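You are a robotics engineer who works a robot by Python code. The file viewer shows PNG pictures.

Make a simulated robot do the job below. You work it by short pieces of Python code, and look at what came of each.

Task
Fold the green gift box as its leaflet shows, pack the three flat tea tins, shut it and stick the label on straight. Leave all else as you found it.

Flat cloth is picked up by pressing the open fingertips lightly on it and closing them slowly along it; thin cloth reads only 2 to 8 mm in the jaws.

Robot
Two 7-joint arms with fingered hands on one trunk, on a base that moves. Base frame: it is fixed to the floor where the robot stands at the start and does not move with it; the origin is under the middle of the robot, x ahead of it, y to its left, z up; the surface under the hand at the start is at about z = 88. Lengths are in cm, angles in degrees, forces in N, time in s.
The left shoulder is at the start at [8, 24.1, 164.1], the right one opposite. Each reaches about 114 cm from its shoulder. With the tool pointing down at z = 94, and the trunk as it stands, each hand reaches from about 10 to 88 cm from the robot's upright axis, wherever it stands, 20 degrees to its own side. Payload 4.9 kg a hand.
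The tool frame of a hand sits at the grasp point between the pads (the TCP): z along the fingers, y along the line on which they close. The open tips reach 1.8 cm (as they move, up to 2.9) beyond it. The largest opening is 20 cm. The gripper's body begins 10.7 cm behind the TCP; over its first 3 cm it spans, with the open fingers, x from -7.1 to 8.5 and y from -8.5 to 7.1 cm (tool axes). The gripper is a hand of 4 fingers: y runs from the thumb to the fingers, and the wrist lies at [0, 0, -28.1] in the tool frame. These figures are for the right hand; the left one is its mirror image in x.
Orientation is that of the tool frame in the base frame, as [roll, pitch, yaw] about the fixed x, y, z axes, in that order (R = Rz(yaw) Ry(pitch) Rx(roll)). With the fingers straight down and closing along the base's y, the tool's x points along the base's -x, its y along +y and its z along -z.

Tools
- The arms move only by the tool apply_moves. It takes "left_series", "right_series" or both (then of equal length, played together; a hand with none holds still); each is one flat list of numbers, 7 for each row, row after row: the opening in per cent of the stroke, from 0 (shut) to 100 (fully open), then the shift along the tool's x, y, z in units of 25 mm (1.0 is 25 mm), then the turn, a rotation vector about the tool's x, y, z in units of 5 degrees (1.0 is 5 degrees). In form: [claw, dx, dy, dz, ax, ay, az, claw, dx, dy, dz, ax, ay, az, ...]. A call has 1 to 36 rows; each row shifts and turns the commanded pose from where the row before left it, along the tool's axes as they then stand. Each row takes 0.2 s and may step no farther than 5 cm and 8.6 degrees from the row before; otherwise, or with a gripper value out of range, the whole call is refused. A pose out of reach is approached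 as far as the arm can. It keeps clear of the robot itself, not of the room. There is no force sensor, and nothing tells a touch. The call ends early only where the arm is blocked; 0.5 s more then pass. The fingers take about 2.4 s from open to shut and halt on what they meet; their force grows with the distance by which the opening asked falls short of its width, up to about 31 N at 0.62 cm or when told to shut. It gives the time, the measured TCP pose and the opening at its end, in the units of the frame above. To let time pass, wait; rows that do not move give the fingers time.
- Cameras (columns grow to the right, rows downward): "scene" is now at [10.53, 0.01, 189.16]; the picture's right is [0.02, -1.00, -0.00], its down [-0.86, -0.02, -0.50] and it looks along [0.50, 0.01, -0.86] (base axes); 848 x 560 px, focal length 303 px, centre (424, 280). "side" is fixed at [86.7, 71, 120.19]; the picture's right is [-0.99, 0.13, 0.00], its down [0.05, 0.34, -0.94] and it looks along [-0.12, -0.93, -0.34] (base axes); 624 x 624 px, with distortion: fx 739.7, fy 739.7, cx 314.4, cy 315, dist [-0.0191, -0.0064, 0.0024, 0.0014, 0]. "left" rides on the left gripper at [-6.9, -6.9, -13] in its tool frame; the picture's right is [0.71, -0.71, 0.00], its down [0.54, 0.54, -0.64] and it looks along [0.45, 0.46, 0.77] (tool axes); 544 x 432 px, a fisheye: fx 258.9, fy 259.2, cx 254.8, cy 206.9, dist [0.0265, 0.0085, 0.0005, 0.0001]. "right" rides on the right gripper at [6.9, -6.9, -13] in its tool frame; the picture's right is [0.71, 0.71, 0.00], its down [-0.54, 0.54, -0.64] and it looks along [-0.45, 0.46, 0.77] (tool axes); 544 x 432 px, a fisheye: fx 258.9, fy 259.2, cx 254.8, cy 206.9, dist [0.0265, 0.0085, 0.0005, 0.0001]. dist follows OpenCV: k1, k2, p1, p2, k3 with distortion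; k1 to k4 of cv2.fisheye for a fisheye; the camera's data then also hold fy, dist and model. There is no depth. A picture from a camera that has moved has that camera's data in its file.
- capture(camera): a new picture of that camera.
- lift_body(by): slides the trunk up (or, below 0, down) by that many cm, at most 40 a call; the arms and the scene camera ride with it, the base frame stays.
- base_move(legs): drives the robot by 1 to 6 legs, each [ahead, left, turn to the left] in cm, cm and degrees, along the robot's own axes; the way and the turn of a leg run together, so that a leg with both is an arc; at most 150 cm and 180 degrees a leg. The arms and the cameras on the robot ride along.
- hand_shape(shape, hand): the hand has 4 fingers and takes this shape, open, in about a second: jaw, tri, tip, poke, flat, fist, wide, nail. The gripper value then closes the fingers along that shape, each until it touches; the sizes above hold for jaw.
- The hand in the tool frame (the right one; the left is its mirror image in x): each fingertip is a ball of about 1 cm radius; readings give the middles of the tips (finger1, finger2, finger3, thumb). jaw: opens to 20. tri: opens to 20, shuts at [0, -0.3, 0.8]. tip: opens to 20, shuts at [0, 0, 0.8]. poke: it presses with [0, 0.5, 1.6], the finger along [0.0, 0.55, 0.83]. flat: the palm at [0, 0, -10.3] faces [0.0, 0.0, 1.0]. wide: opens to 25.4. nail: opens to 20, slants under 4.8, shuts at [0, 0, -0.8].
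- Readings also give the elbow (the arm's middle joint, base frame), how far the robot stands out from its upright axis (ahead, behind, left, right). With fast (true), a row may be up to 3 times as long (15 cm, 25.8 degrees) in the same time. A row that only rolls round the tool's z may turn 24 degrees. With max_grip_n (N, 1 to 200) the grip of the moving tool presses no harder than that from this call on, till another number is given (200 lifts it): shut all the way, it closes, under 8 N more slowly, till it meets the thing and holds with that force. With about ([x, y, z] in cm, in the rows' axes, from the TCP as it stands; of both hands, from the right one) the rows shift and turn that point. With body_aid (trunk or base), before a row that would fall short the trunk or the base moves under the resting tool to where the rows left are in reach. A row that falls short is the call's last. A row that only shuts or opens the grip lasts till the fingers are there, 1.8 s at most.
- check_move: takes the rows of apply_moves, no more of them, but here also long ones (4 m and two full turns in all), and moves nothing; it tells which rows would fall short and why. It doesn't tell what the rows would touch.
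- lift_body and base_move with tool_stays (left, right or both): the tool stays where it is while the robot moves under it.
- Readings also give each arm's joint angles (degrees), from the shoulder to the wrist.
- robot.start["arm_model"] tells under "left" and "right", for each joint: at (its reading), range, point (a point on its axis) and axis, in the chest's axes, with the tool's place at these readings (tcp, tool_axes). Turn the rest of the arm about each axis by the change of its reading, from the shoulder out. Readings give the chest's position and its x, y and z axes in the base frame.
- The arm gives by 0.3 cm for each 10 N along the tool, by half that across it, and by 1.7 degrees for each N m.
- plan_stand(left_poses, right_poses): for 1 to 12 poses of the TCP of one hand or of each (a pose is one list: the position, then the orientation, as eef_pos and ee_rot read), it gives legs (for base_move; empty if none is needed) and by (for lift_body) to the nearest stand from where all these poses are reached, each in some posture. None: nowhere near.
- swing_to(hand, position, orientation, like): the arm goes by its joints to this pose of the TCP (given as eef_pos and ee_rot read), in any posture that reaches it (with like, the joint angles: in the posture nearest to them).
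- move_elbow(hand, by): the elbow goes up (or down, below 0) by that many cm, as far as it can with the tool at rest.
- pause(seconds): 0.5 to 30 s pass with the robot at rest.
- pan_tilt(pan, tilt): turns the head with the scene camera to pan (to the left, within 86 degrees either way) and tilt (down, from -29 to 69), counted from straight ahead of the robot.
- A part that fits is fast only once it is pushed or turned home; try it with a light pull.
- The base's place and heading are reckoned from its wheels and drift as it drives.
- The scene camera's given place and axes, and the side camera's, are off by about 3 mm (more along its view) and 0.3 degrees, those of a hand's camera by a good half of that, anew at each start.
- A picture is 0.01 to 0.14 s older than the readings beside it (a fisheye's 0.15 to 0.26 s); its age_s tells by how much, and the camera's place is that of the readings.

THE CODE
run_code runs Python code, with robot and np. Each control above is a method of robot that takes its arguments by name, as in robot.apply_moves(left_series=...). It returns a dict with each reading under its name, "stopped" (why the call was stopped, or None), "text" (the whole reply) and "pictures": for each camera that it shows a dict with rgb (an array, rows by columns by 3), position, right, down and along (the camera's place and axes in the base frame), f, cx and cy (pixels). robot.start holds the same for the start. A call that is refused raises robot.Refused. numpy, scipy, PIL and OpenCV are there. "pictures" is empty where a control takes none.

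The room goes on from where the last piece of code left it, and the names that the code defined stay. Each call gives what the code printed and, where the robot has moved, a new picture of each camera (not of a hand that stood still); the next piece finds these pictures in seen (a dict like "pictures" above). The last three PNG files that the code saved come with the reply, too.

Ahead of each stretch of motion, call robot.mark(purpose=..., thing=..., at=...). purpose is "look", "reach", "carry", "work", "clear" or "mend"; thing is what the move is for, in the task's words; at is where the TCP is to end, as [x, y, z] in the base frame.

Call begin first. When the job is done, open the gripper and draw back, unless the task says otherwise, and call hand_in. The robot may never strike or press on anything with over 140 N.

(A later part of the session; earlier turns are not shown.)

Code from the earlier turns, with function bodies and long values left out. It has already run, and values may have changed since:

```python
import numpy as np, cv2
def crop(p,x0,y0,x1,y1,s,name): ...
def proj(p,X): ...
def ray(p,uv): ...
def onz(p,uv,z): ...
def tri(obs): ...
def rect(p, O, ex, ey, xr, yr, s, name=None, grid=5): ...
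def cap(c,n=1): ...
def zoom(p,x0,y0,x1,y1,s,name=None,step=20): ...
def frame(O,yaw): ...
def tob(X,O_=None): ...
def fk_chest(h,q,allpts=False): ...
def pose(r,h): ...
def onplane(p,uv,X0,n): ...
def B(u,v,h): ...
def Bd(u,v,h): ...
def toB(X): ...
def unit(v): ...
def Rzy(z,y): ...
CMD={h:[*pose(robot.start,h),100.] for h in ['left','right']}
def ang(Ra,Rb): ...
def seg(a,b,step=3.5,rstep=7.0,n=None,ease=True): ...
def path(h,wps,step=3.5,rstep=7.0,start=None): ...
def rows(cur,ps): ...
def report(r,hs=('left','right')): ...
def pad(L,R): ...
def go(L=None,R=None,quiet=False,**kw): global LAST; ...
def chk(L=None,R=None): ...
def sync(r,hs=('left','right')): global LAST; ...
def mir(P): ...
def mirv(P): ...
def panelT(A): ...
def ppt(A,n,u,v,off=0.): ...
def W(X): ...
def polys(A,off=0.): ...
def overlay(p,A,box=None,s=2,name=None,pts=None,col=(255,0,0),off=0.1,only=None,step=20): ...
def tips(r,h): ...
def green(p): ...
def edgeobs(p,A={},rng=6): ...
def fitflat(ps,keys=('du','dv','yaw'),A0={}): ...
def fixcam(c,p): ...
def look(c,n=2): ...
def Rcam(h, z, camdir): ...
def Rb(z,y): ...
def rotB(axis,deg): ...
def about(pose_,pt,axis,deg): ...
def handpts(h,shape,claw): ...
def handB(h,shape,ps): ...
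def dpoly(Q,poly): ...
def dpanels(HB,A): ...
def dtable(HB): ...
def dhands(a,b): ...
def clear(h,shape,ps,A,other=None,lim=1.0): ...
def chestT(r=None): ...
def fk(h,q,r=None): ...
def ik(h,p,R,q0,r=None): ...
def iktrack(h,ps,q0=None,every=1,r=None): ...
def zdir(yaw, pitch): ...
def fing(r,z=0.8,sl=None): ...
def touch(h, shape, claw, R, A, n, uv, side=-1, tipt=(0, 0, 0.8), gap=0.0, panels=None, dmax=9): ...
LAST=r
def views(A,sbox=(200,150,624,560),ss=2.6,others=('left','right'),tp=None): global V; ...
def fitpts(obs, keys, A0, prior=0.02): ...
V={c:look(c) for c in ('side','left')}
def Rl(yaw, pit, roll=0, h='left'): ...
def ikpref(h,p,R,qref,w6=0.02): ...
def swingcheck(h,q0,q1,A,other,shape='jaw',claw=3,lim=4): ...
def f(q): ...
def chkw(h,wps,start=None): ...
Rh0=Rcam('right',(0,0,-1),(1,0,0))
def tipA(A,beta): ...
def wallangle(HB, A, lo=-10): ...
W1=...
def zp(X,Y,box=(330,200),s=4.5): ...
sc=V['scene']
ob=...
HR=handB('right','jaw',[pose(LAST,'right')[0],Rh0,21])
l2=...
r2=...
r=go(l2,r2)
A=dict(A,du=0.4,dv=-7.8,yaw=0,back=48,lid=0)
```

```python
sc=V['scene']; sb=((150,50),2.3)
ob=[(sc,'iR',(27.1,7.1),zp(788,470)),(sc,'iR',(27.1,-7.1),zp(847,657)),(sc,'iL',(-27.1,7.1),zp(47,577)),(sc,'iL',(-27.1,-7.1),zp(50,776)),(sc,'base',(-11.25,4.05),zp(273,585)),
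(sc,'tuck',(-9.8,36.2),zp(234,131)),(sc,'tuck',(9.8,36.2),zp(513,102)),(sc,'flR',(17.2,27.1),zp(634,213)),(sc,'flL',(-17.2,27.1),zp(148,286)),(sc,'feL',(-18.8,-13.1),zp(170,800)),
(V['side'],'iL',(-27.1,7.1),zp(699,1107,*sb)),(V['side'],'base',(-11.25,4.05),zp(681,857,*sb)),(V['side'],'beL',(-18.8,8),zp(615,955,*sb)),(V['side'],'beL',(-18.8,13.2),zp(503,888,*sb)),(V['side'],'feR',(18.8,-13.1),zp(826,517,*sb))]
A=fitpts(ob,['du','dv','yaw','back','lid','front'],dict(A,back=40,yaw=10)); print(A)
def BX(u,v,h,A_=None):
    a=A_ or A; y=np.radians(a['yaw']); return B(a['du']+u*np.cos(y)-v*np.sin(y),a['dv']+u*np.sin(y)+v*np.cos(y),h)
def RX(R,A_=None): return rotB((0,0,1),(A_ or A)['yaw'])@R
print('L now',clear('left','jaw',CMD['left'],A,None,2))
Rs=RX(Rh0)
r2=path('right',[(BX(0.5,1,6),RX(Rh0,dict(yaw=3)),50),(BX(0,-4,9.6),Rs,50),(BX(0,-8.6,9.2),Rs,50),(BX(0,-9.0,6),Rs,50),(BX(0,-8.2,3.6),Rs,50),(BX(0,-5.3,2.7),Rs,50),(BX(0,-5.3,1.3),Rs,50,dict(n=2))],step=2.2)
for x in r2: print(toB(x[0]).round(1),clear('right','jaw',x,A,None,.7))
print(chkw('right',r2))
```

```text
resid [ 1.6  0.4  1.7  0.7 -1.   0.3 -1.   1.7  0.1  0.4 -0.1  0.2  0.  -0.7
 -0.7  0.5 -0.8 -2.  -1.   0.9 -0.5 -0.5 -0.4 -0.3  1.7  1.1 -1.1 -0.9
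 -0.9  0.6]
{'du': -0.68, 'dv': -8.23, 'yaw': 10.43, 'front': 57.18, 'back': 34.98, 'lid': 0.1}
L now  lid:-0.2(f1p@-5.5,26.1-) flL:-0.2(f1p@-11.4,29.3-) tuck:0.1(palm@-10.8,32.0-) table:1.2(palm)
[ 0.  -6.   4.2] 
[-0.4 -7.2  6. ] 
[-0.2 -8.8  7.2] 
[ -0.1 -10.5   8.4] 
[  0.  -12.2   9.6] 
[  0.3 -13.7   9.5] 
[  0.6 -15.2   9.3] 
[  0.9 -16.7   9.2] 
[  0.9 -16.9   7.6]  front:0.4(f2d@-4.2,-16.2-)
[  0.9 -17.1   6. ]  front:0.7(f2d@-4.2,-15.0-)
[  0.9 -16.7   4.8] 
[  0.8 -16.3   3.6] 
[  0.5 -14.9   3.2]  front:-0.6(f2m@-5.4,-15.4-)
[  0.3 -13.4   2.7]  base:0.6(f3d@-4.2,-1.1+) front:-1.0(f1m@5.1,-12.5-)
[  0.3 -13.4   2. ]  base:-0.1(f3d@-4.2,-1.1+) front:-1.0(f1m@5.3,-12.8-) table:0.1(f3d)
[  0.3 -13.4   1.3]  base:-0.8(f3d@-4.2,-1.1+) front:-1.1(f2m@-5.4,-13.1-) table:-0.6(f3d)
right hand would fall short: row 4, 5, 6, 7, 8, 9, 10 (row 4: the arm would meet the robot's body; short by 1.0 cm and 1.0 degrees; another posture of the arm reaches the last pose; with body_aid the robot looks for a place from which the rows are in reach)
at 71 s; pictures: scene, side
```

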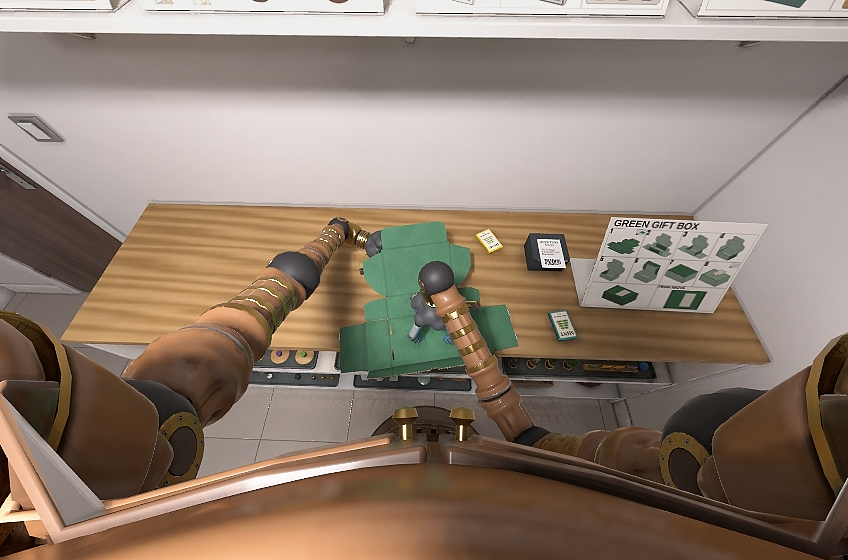

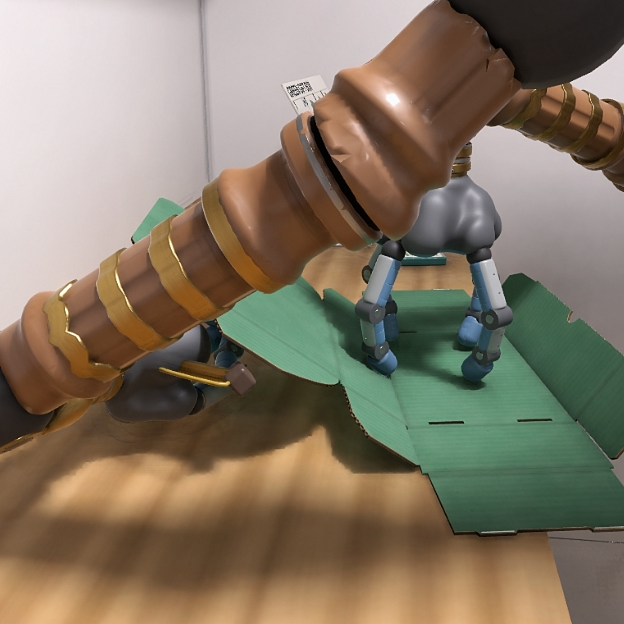

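```python
def lean(R,tu,tv): # lean the wrist toward +u by tu and +v by tv degrees
    return rotB((0,1,0),tu)@rotB((1,0,0),-tv)@R
for tu,tv in [(0,-12),(10,0),(8,-10),(0,6),(14,-6)]:
    R1=lean(Rs,tu,tv); R2=lean(Rs,tu/2,tv/2)
    r2=path('right',[(BX(0.5,1,6),lean(RX(Rh0,dict(yaw=3)),tu/2,tv/2),50),(BX(0,-4,10.2),R1,50),(BX(0,-8.8,9.8),R1,50),(BX(0,-9.3,6),R1,50),(BX(0,-8.2,4),R2,50),(BX(0,-5.3,2.7),Rs,50),(BX(0,-5.3,1.3),Rs,50,dict(n=2))],step=2.2)
    print(tu,tv,chkw('right',r2)[:170])
print(toB(np.array(LAST['right_elbow'])))
```

```text
0 -12 every row is in reach
10 0 every row is in reach
8 -10 every row is in reach
0 6 right hand would fall short: row 5, 7, 8 (row 5: the arm would meet the robot's body; short by 1.1 cm and 1.0 degrees; another posture of the arm reaches the last pose; w
14 -6 every row is in reach
[ 21.53038028 -39.73915232  20.42      ]
at 71 s; pictures: scene, side
```

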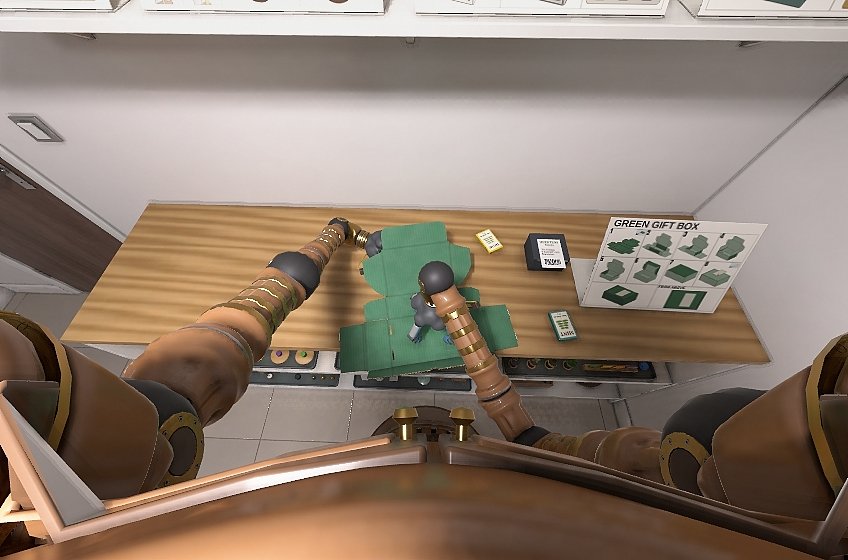

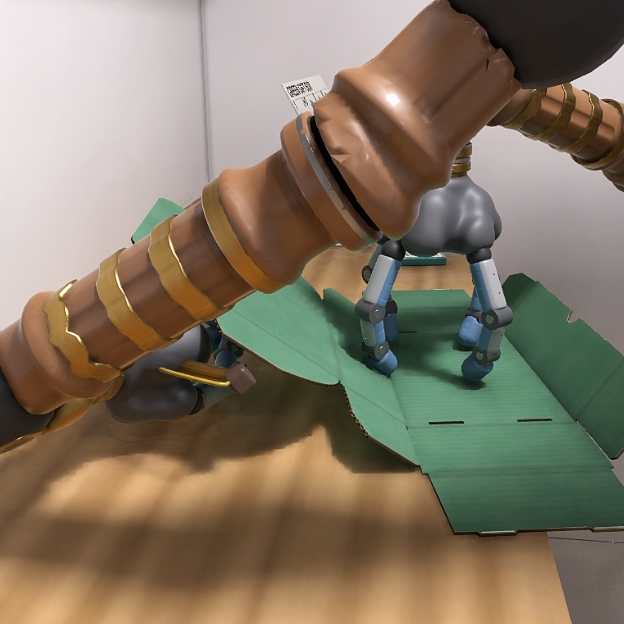

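```python
R1=lean(Rs,4,-12); R2=lean(Rs,2,-8)
r2=path('right',[(BX(0.5,1,6),lean(RX(Rh0,dict(yaw=3)),2,-6),50),(BX(0,-4,10.6),R1,50),(BX(0,-9.0,10.2),R1,50),(BX(0,-9.4,6.3),R1,50),(BX(0,-8.2,4),R2,50),(BX(0,-5.2,2.7),Rs,50),(BX(0,-5.2,1.35),Rs,50,dict(n=2))],step=2.4)
print([clear('right','jaw',x,A,None,.5) for x in r2]); t=chkw('right',r2); print(t)
assert t.startswith('every')
robot.mark(purpose='mend',thing='green gift box: hold it astride the front wall',at=r2[-1][0].round(1).tolist())
r=go(R=r2); print(r['right_fingertips'],toB(tips(r,'right')).round(1))
views(dict(A,front=72),(150,50,624,560),2.3)
```

```text
['', '', '', '', '', '', '', '', ' front:0.4(f1d@4.2,-16.0-)', '', '', '', ' front:-0.5(f2m@-5.4,-15.4-)', ' front:-1.1(f1m@5.1,-12.5-)', ' base:-0.1(f3d@-4.2,-1.0+) front:-1.1(f1m@5.3,-12.8-) table:0.1(f3d)', ' base:-0.8(f3d@-4.2,-1.0+) front:-1.2(f1m@5.4,-13.1+) table:-0.6(f3d)']
every row is in reach
right tcp [  0.33 -13.1    2.05] err [0.07 0.25 0.7 ] rot err 1.3 gap 9.99 jaw q [3.2, -14.0, -35.1, 120.4, -8.7, -107.1, -116.0]
t 74.2 stopped None chest [22.03, 13.01, 153.3]
[[5.97, 0.02, 0.81], [0.0, 6.0, 0.76], [-6.08, -0.02, 0.85], [0.02, -5.97, 0.77]] [[  5.2 -16.5   1.1]
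 [ -3.1 -18.    1.2]
 [ -4.7  -9.6   1.3]
 [  3.7  -8.2   1.4]]
at 74 s; pictures: scene, right, side, a.png, b.png, c.png
```

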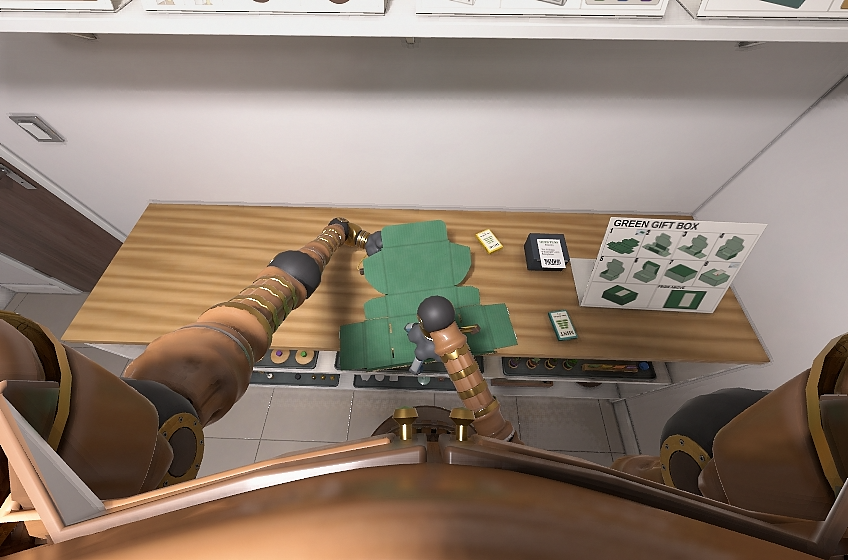

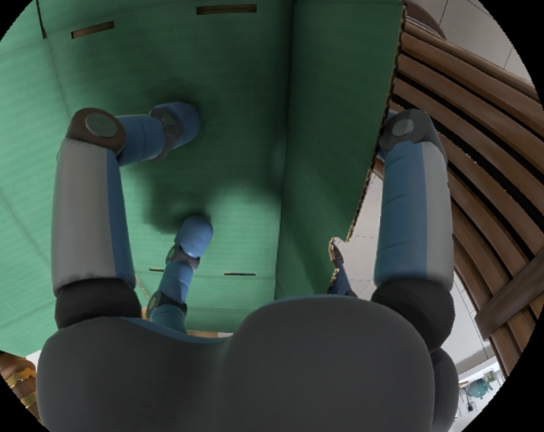

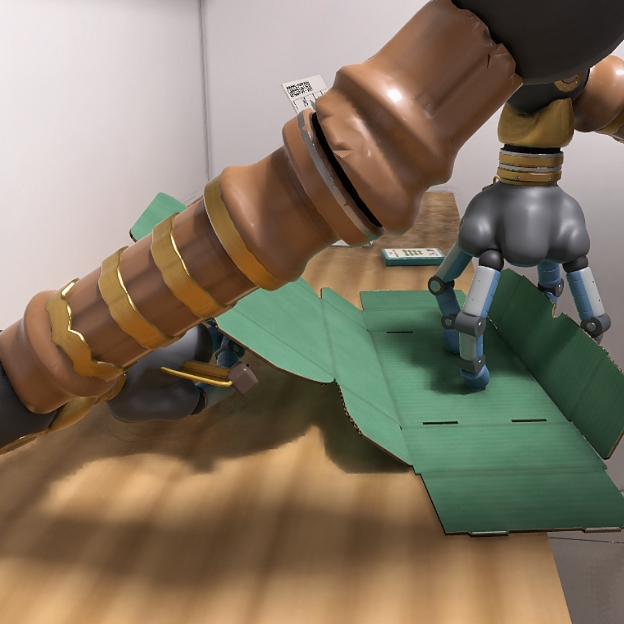

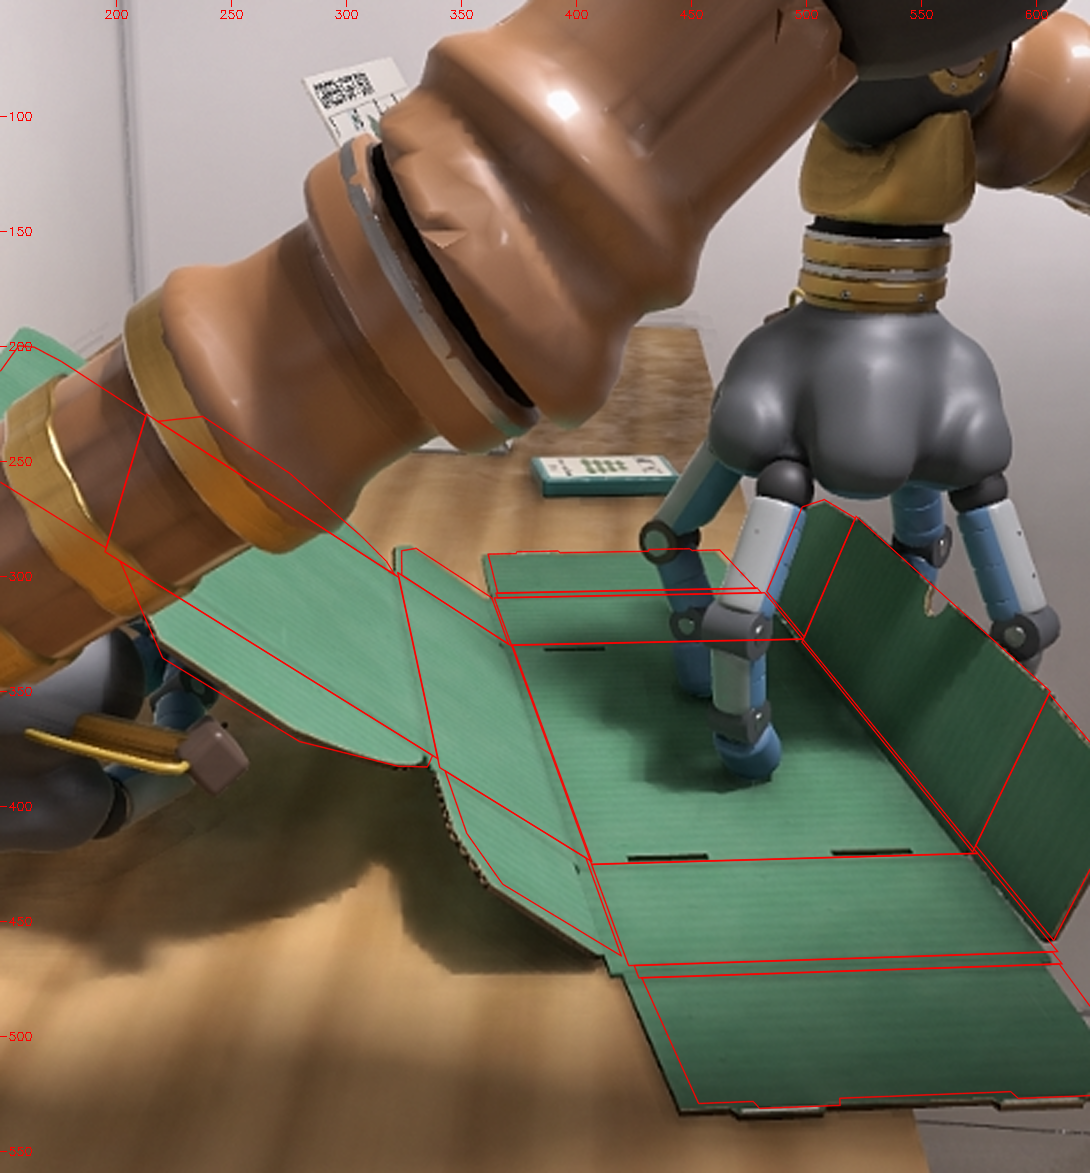

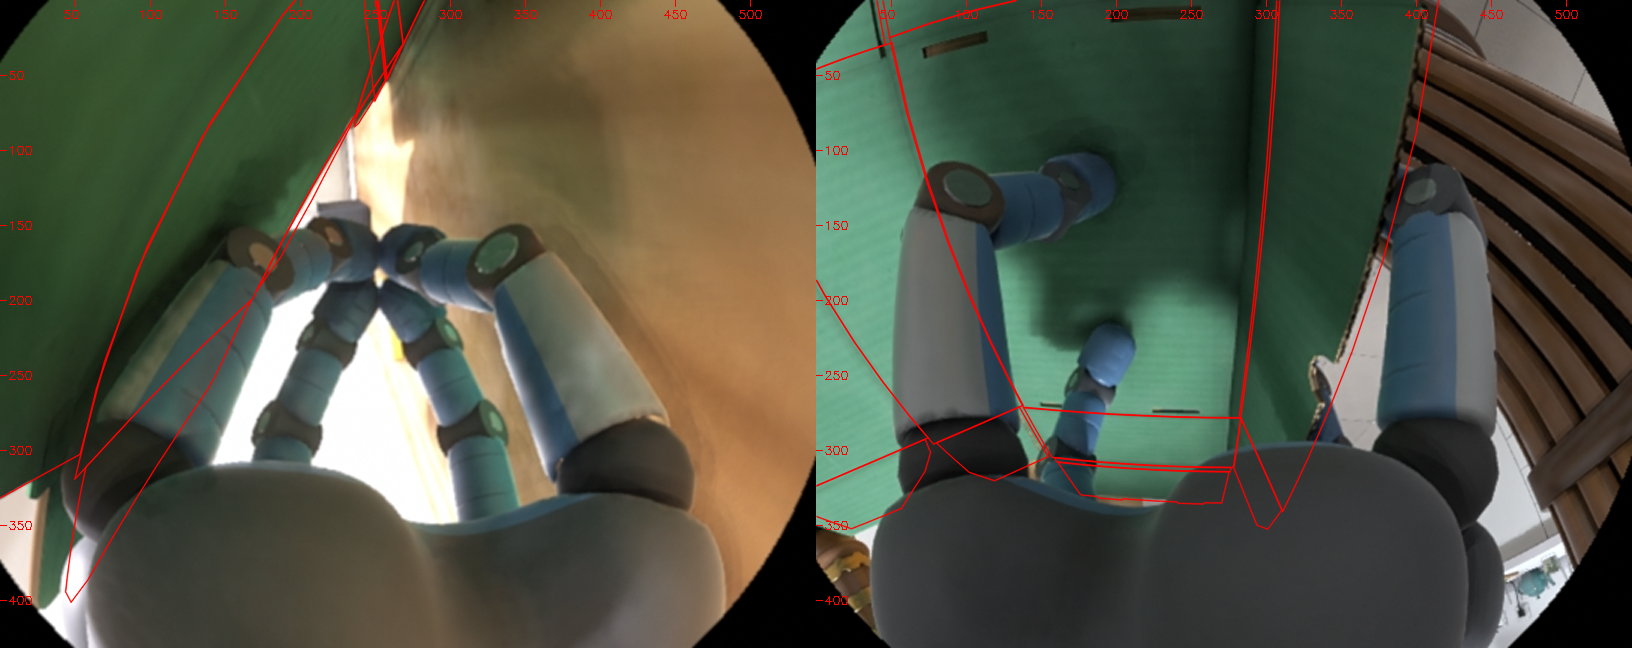

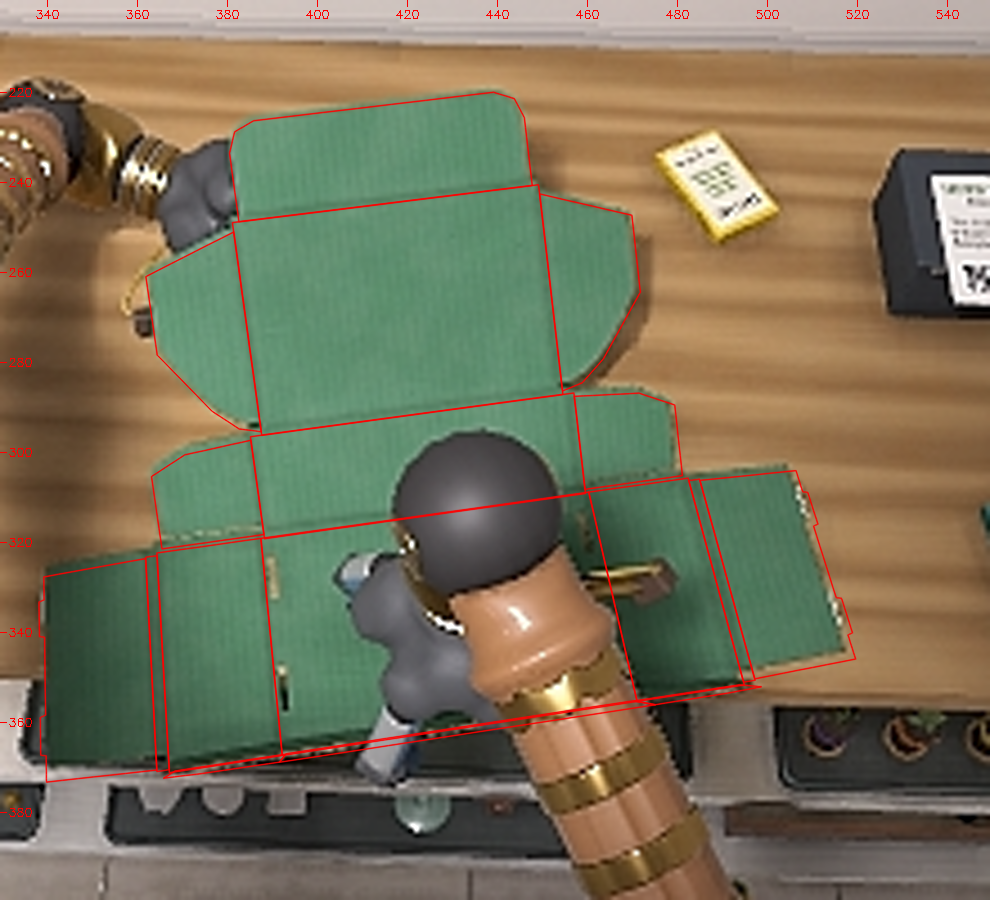

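```python
A=dict(A,dv=-7.8,du=-0.75,front=71,yaw=10.3)
WB=[((-3.5,19,5.8),(120,13)),((-2.8,15.6,6.0),(126,17)),((-2.2,13.1,5.6),(133,22)),((-1.8,10.6,5.4),(139,27)),((-1.6,8.6,5.3),(143,32)),((-1.5,6.9,5.0),(146,37)),((-1.5,6.1,4.7),(148,40))]
WP=[(BX(*p),RX(Rl(*o,-90)),None) for p,o in WB]
HR=handB('right','jaw',[*pose(LAST,'right'),50])
for p,R,_ in WP:
    HB=handB('left','jaw',[p,R,3]); print(toB(p).round(1),wallangle(HB,A),'table %.1f'%dtable(HB)[0],'R %.1f'%dhands(HB,HR)[0])
t=chkw('left',WP); print(t); assert t.startswith('every')
l2=path('left',WP[:5],step=1.3,rstep=4)
robot.mark(purpose='work',thing='back wall of the green gift box',at=l2[-1][0].round(1).tolist())
r=go(L=l2); report(r,['right'])
views(dict(A,back=108),(150,50,624,560),2.3)
```

```text
[-7.6 10.3  5.8] (np.float64(50.0), 'lid', np.str_('f1p'), array([-8.6, 22. ])) table 2.0 R 15.1
[-6.3  7.   6. ] (np.float64(62.0), 'lid', np.str_('f1p'), array([-7.7, 20.4])) table 2.8 R 11.8
[-5.3  4.7  5.6] (np.float64(71.0), 'lid', np.str_('f1p'), array([-6.8, 19.3])) table 2.9 R 9.4
[-4.4  2.3  5.4] (np.float64(88.0), 'back', np.str_('f1d'), array([-2.9, 14.8])) table 2.9 R 7.1
[-3.9  0.4  5.3] (np.float64(108.0), 'back', np.str_('f1d'), array([-1.6, 13.1])) table 2.9 R 5.2
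[-3.5 -1.3  5. ] (np.float64(128.0), 'back', np.str_('thd'), array([-2.2, 11.4])) table 2.7 R 3.6
[-3.3 -2.1  4.7] (np.float64(139.0), 'back', np.str_('thd'), array([-2.3, 11.5])) table 2.4 R 2.8
every row is in reach
left tcp [-3.93  0.43  5.55] err [-0.07  0.06  0.25] rot err 0.4 gap 0.59 jaw q [40.1, 30.8, -71.8, 74.7, 84.9, -101.7, -58.0]
t 77.7 stopped None chest [22.0, 13.02, 153.26]
right tcp [  0.29 -13.12   2.08] err [0.03 0.23 0.73] rot err 1.4 gap 9.95 jaw q [3.2, -14.1, -35.1, 120.5, -8.8, -107.1, -116.0]
t 77.7 stopped None chest [22.0, 13.02, 153.26]
at 78 s; pictures: scene, left, side, a.png, b.png, c.png
```

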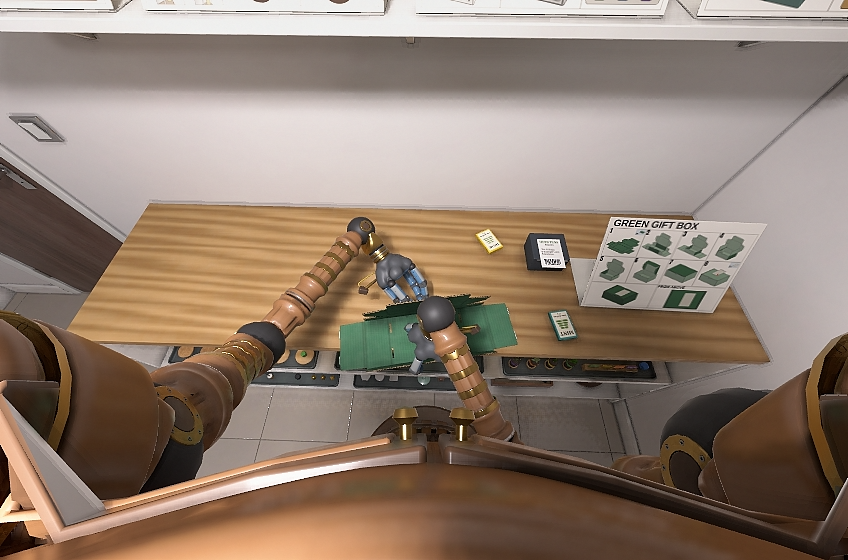

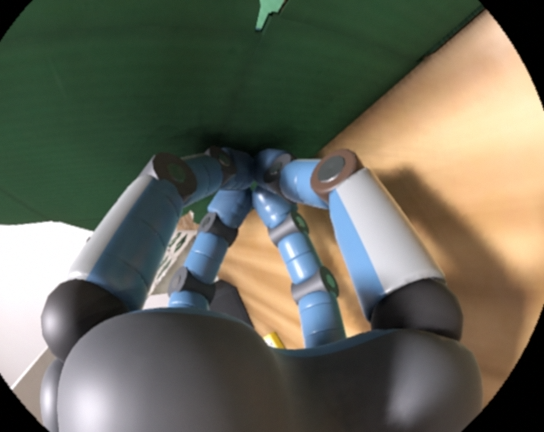

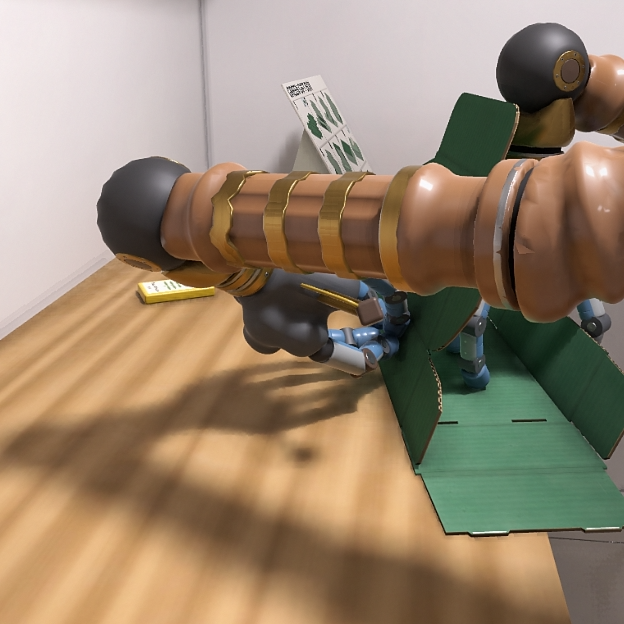

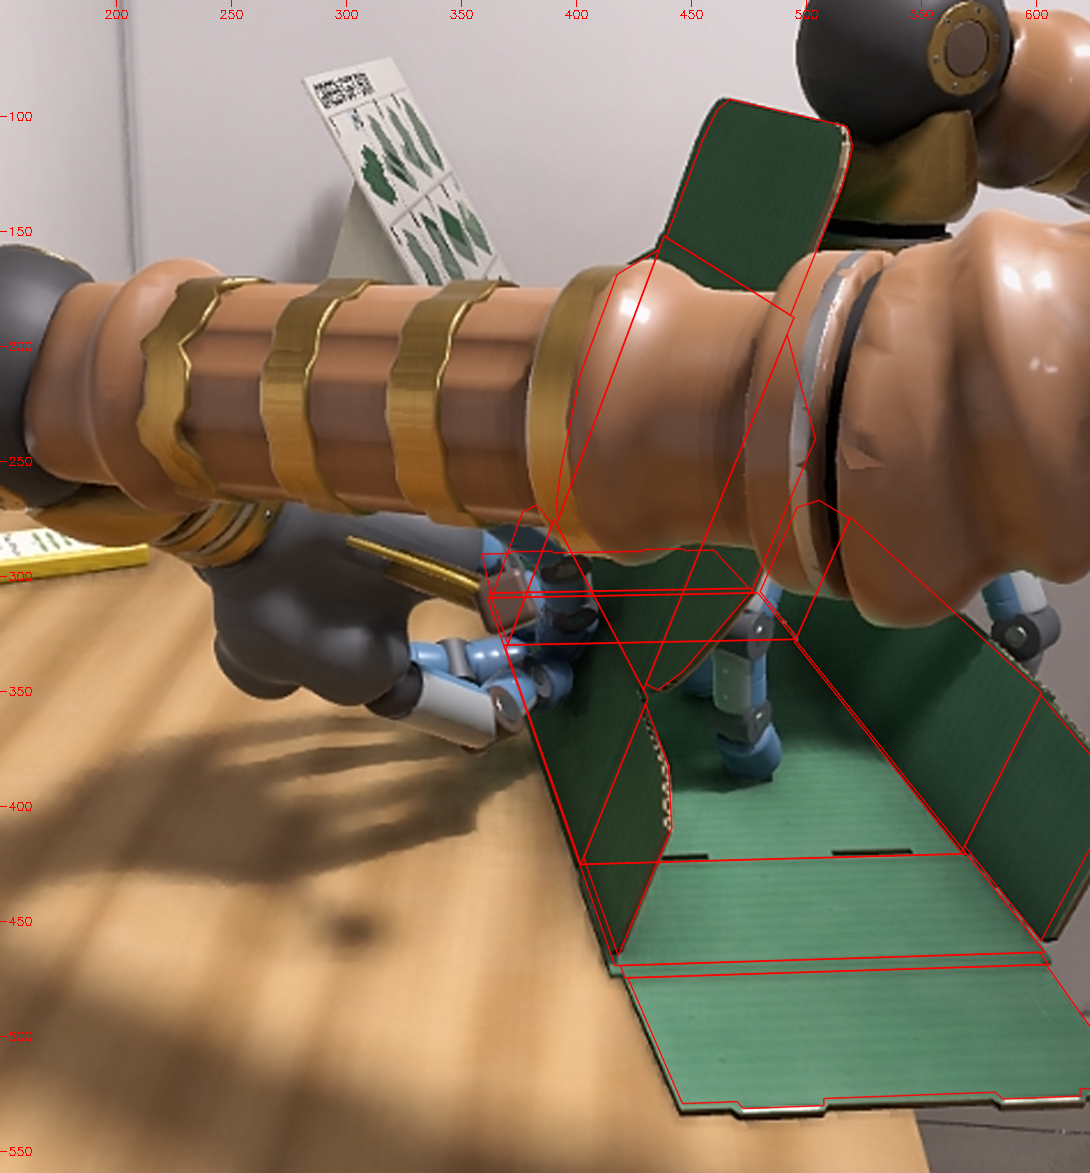

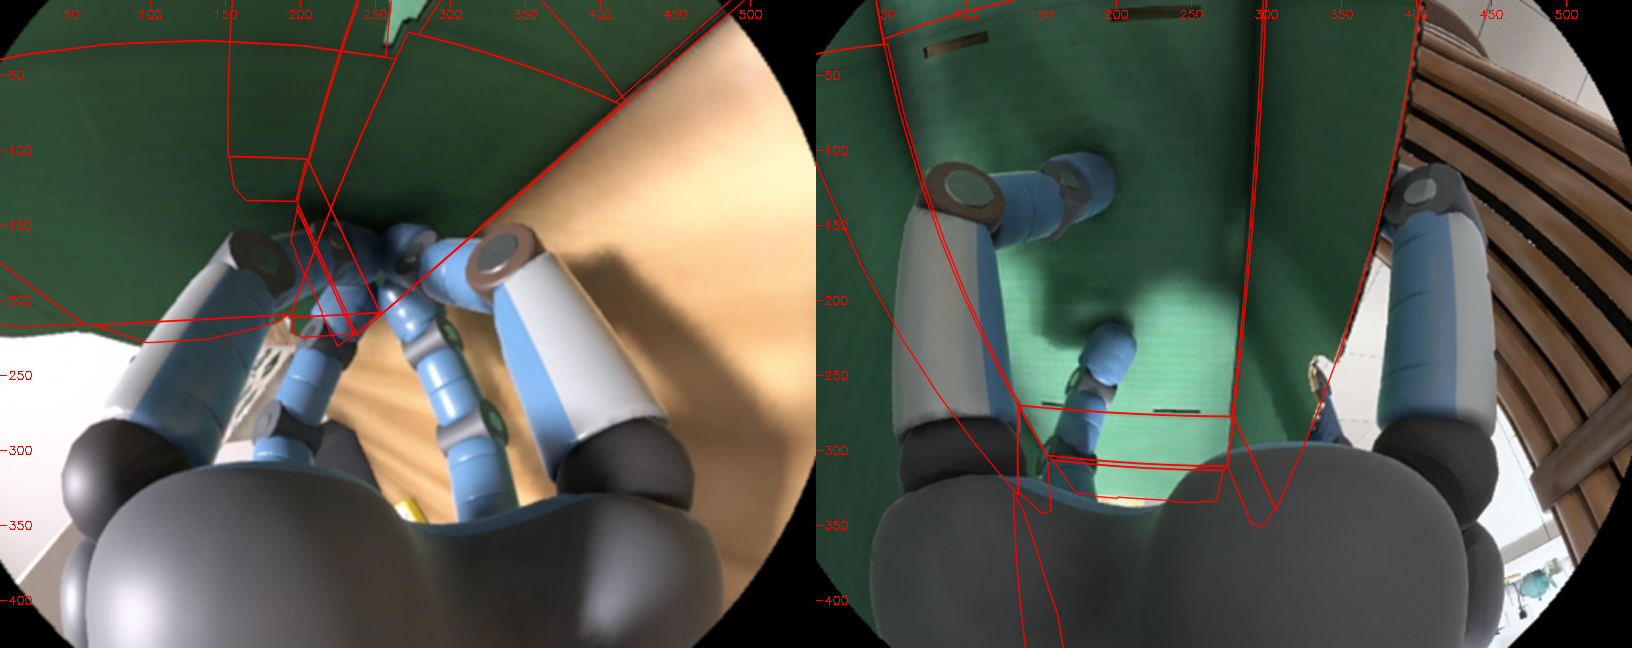

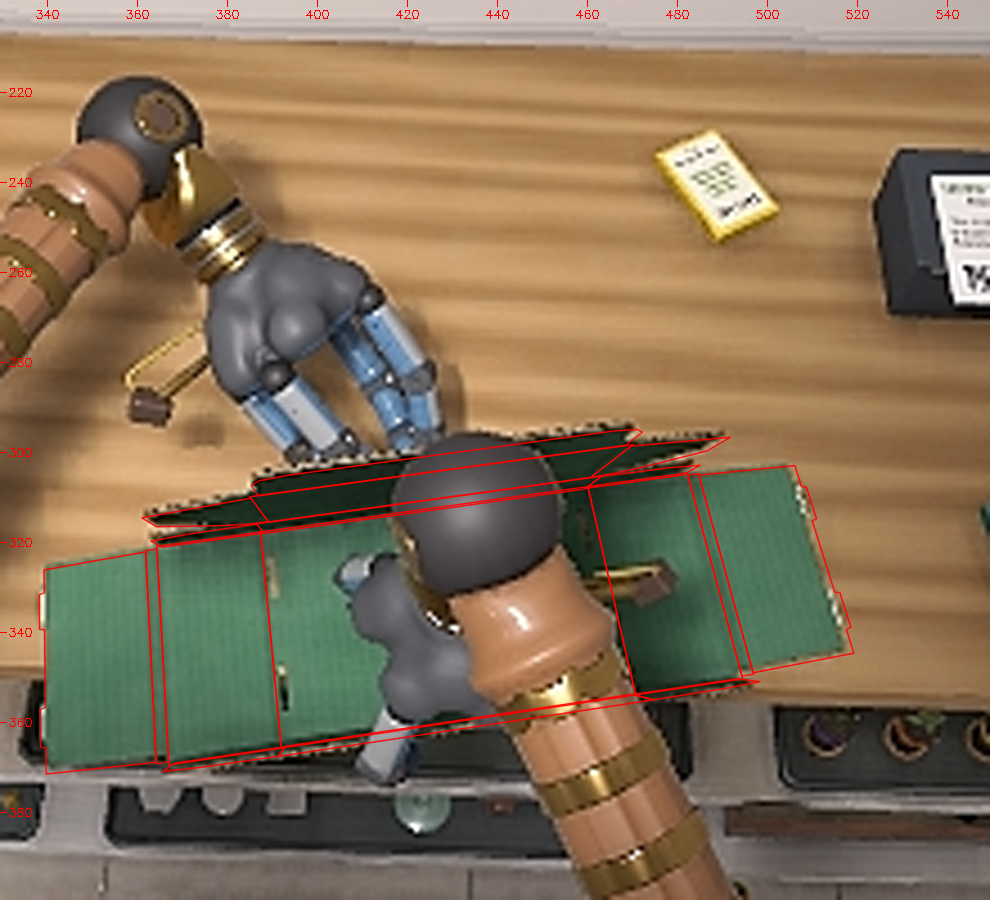

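```python
l2=path('left',WP[5:]+[(BX(-1.5,5.9,4.55),None,None)],step=0.7,rstep=3)
robot.mark(purpose='work',thing='back wall of the green gift box',at=l2[-1][0].round(1).tolist())
r=go(L=l2); report(r,['right'])
views(dict(A,back=135,lid=-40),(150,50,624,560),2.3)
```

```text
left tcp [-3.7  -1.74  5.12] err [-0.42  0.53  0.57] rot err 0.6 gap 0.71 jaw q [42.6, 30.5, -77.0, 82.4, 78.0, -102.0, -56.1]
t 79.4 stopped None chest [22.17, 12.85, 153.13]
right tcp [  0.45 -13.26   2.01] err [0.19 0.08 0.66] rot err 1.6 gap 9.96 jaw q [3.1, -14.6, -34.9, 120.8, -8.9, -106.8, -116.3]
t 79.4 stopped None chest [22.17, 12.85, 153.13]
at 80 s; pictures: scene, left, side, a.png, b.png, c.png
```

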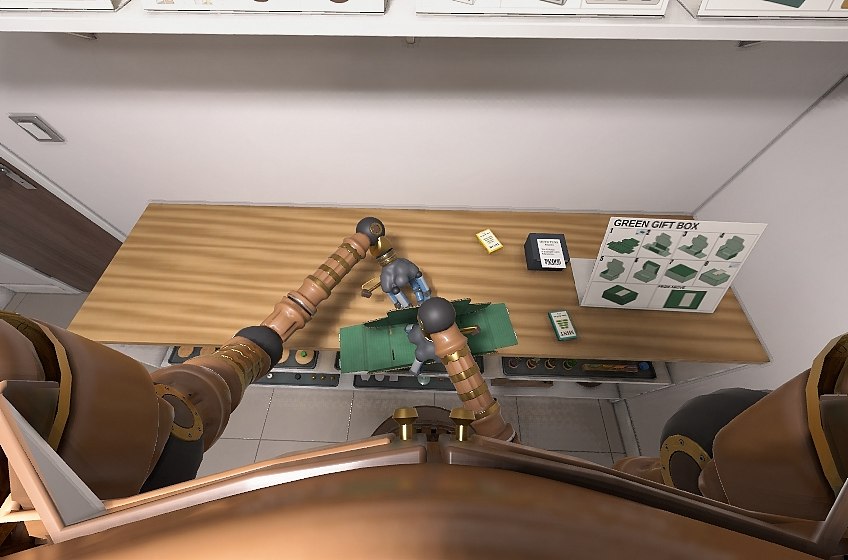

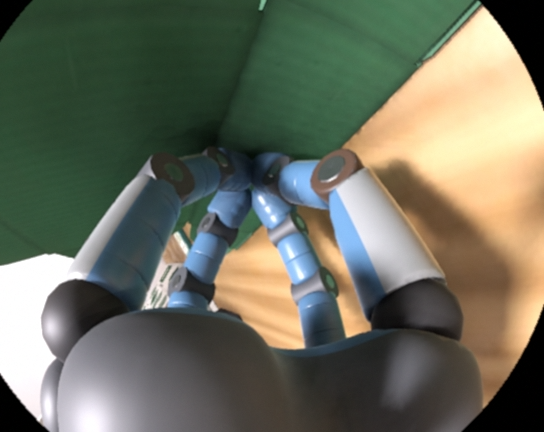

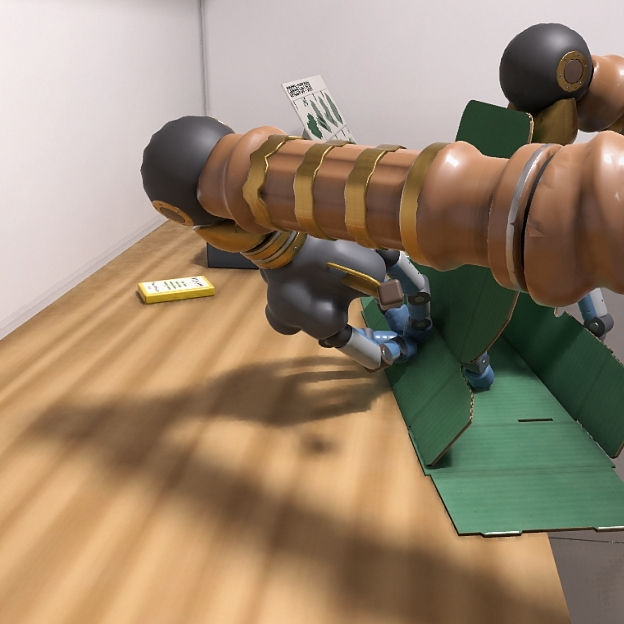

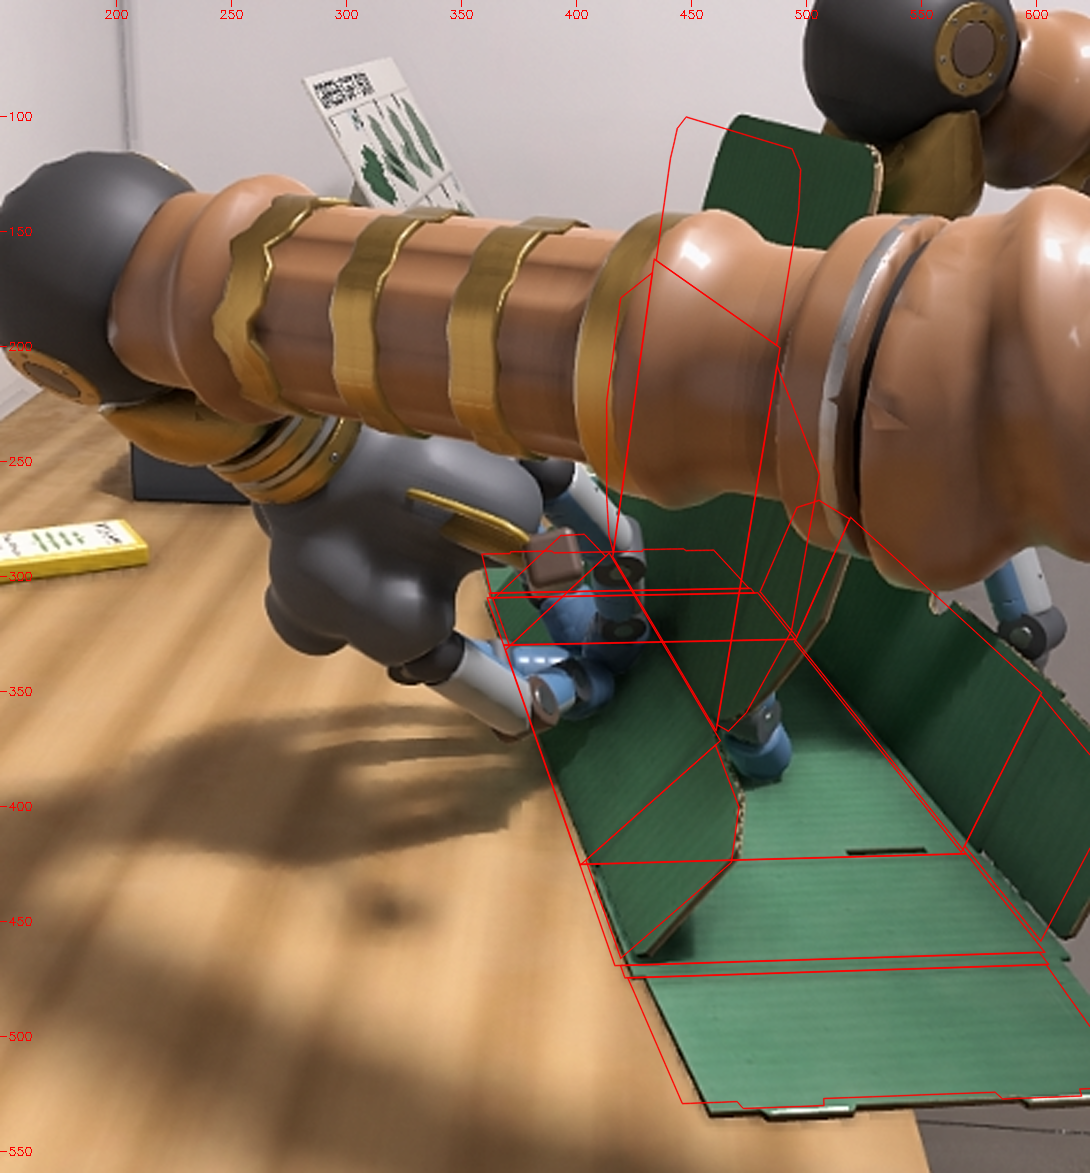

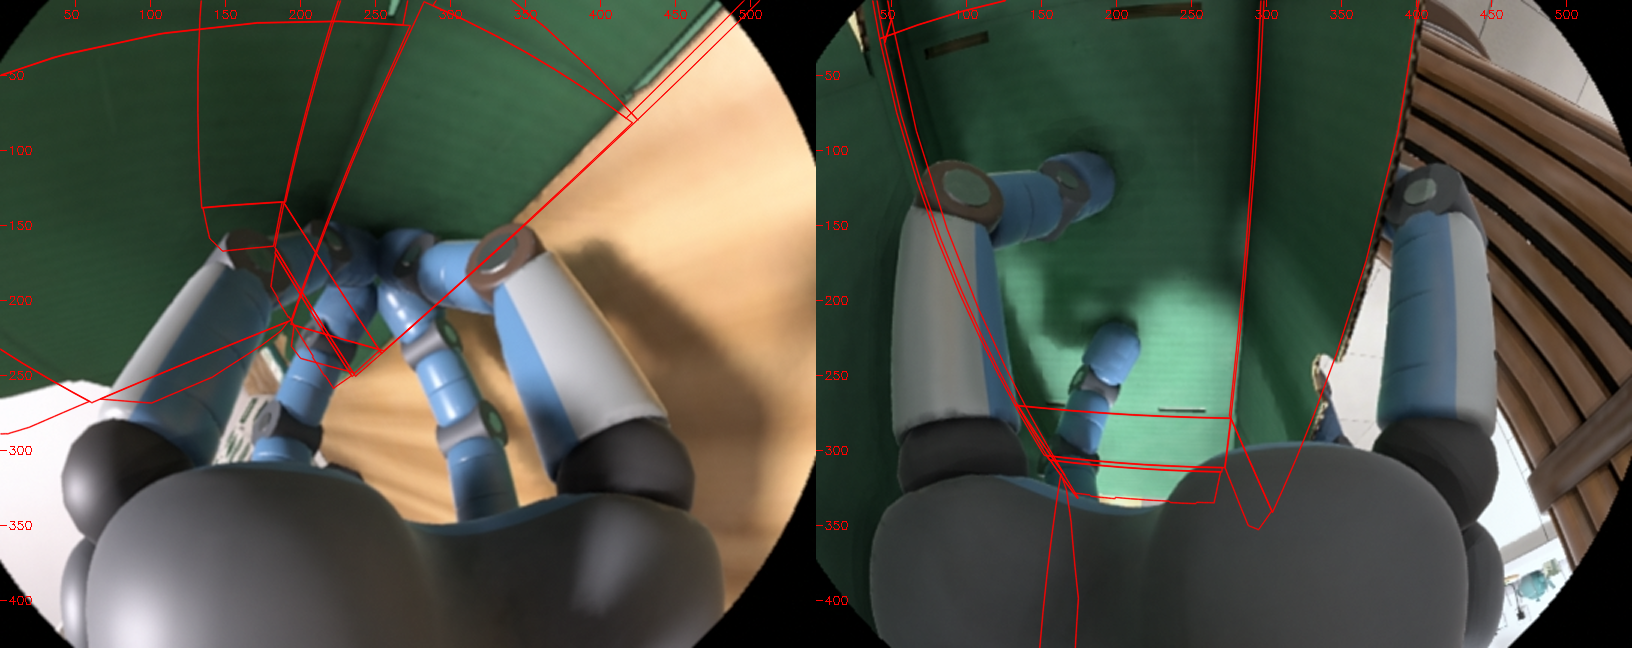

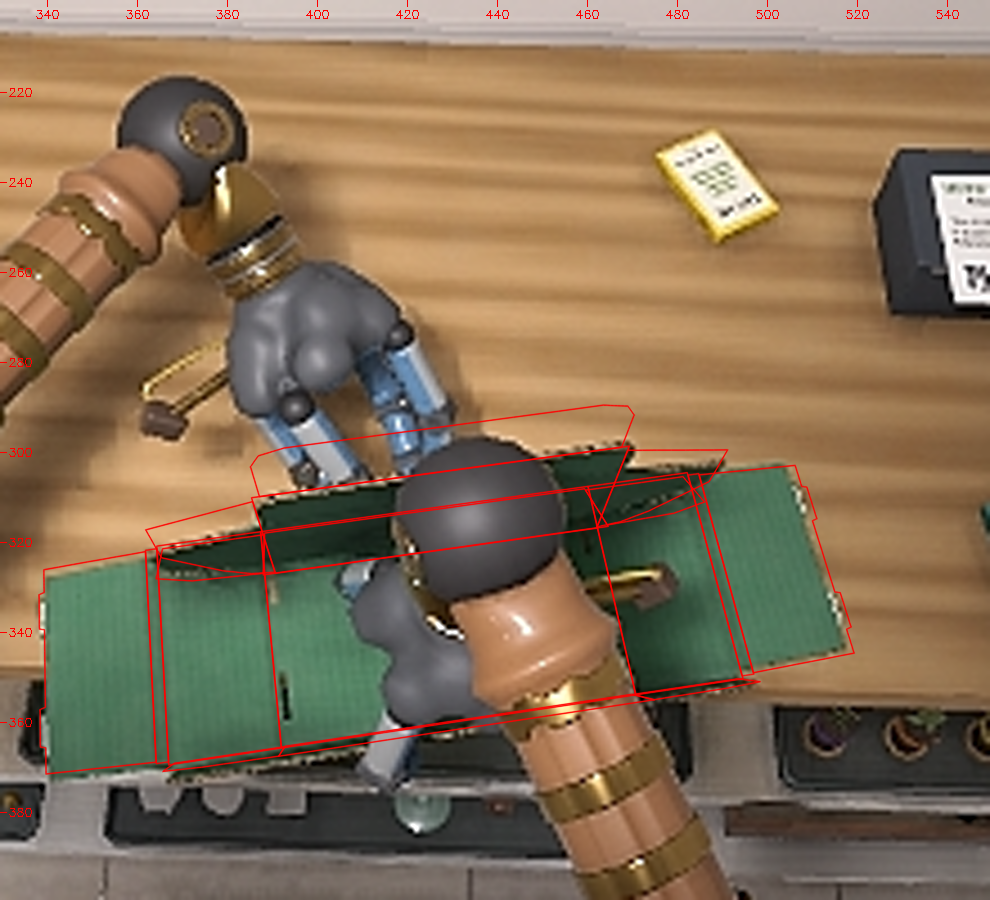

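```python
l2=path('left',[WP[4],WP[2],(BX(-8,17,7),RX(Rl(125,25,-90)),None),(BX(-20,18,9),RX(Rl(112,35,-90)),None)],step=2.2,rstep=6)
t=chkw('left',l2); print(len(l2),t); assert t.startswith('every')
robot.mark(purpose='clear',thing='back wall of the green gift box',at=l2[-1][0].round(1).tolist())
r=go(L=l2); report(r,['right'])
A=dict(A,dv=-8.15,yaw=11,du=-0.6)
views(dict(A,back=66,lid=-3),(150,50,624,560),2.3)
```

```text
15 every row is in reach
left tcp [-23.73   6.18   9.  ] err [-0.08 -0.15  0.  ] rot err 0.3 gap 0.67 jaw q [67.2, 27.2, -67.4, 83.3, 80.2, -103.0, -49.4]
t 83.1 stopped None chest [22.13, 13.07, 153.09]
right tcp [  0.36 -13.23   2.14] err [0.1  0.11 0.79] rot err 1.3 gap 10.01 jaw q [3.3, -14.1, -35.0, 120.4, -8.5, -107.1, -116.2]
t 83.1 stopped None chest [22.13, 13.07, 153.09]
at 83 s; pictures: scene, left, side, a.png, b.png, c.png
```

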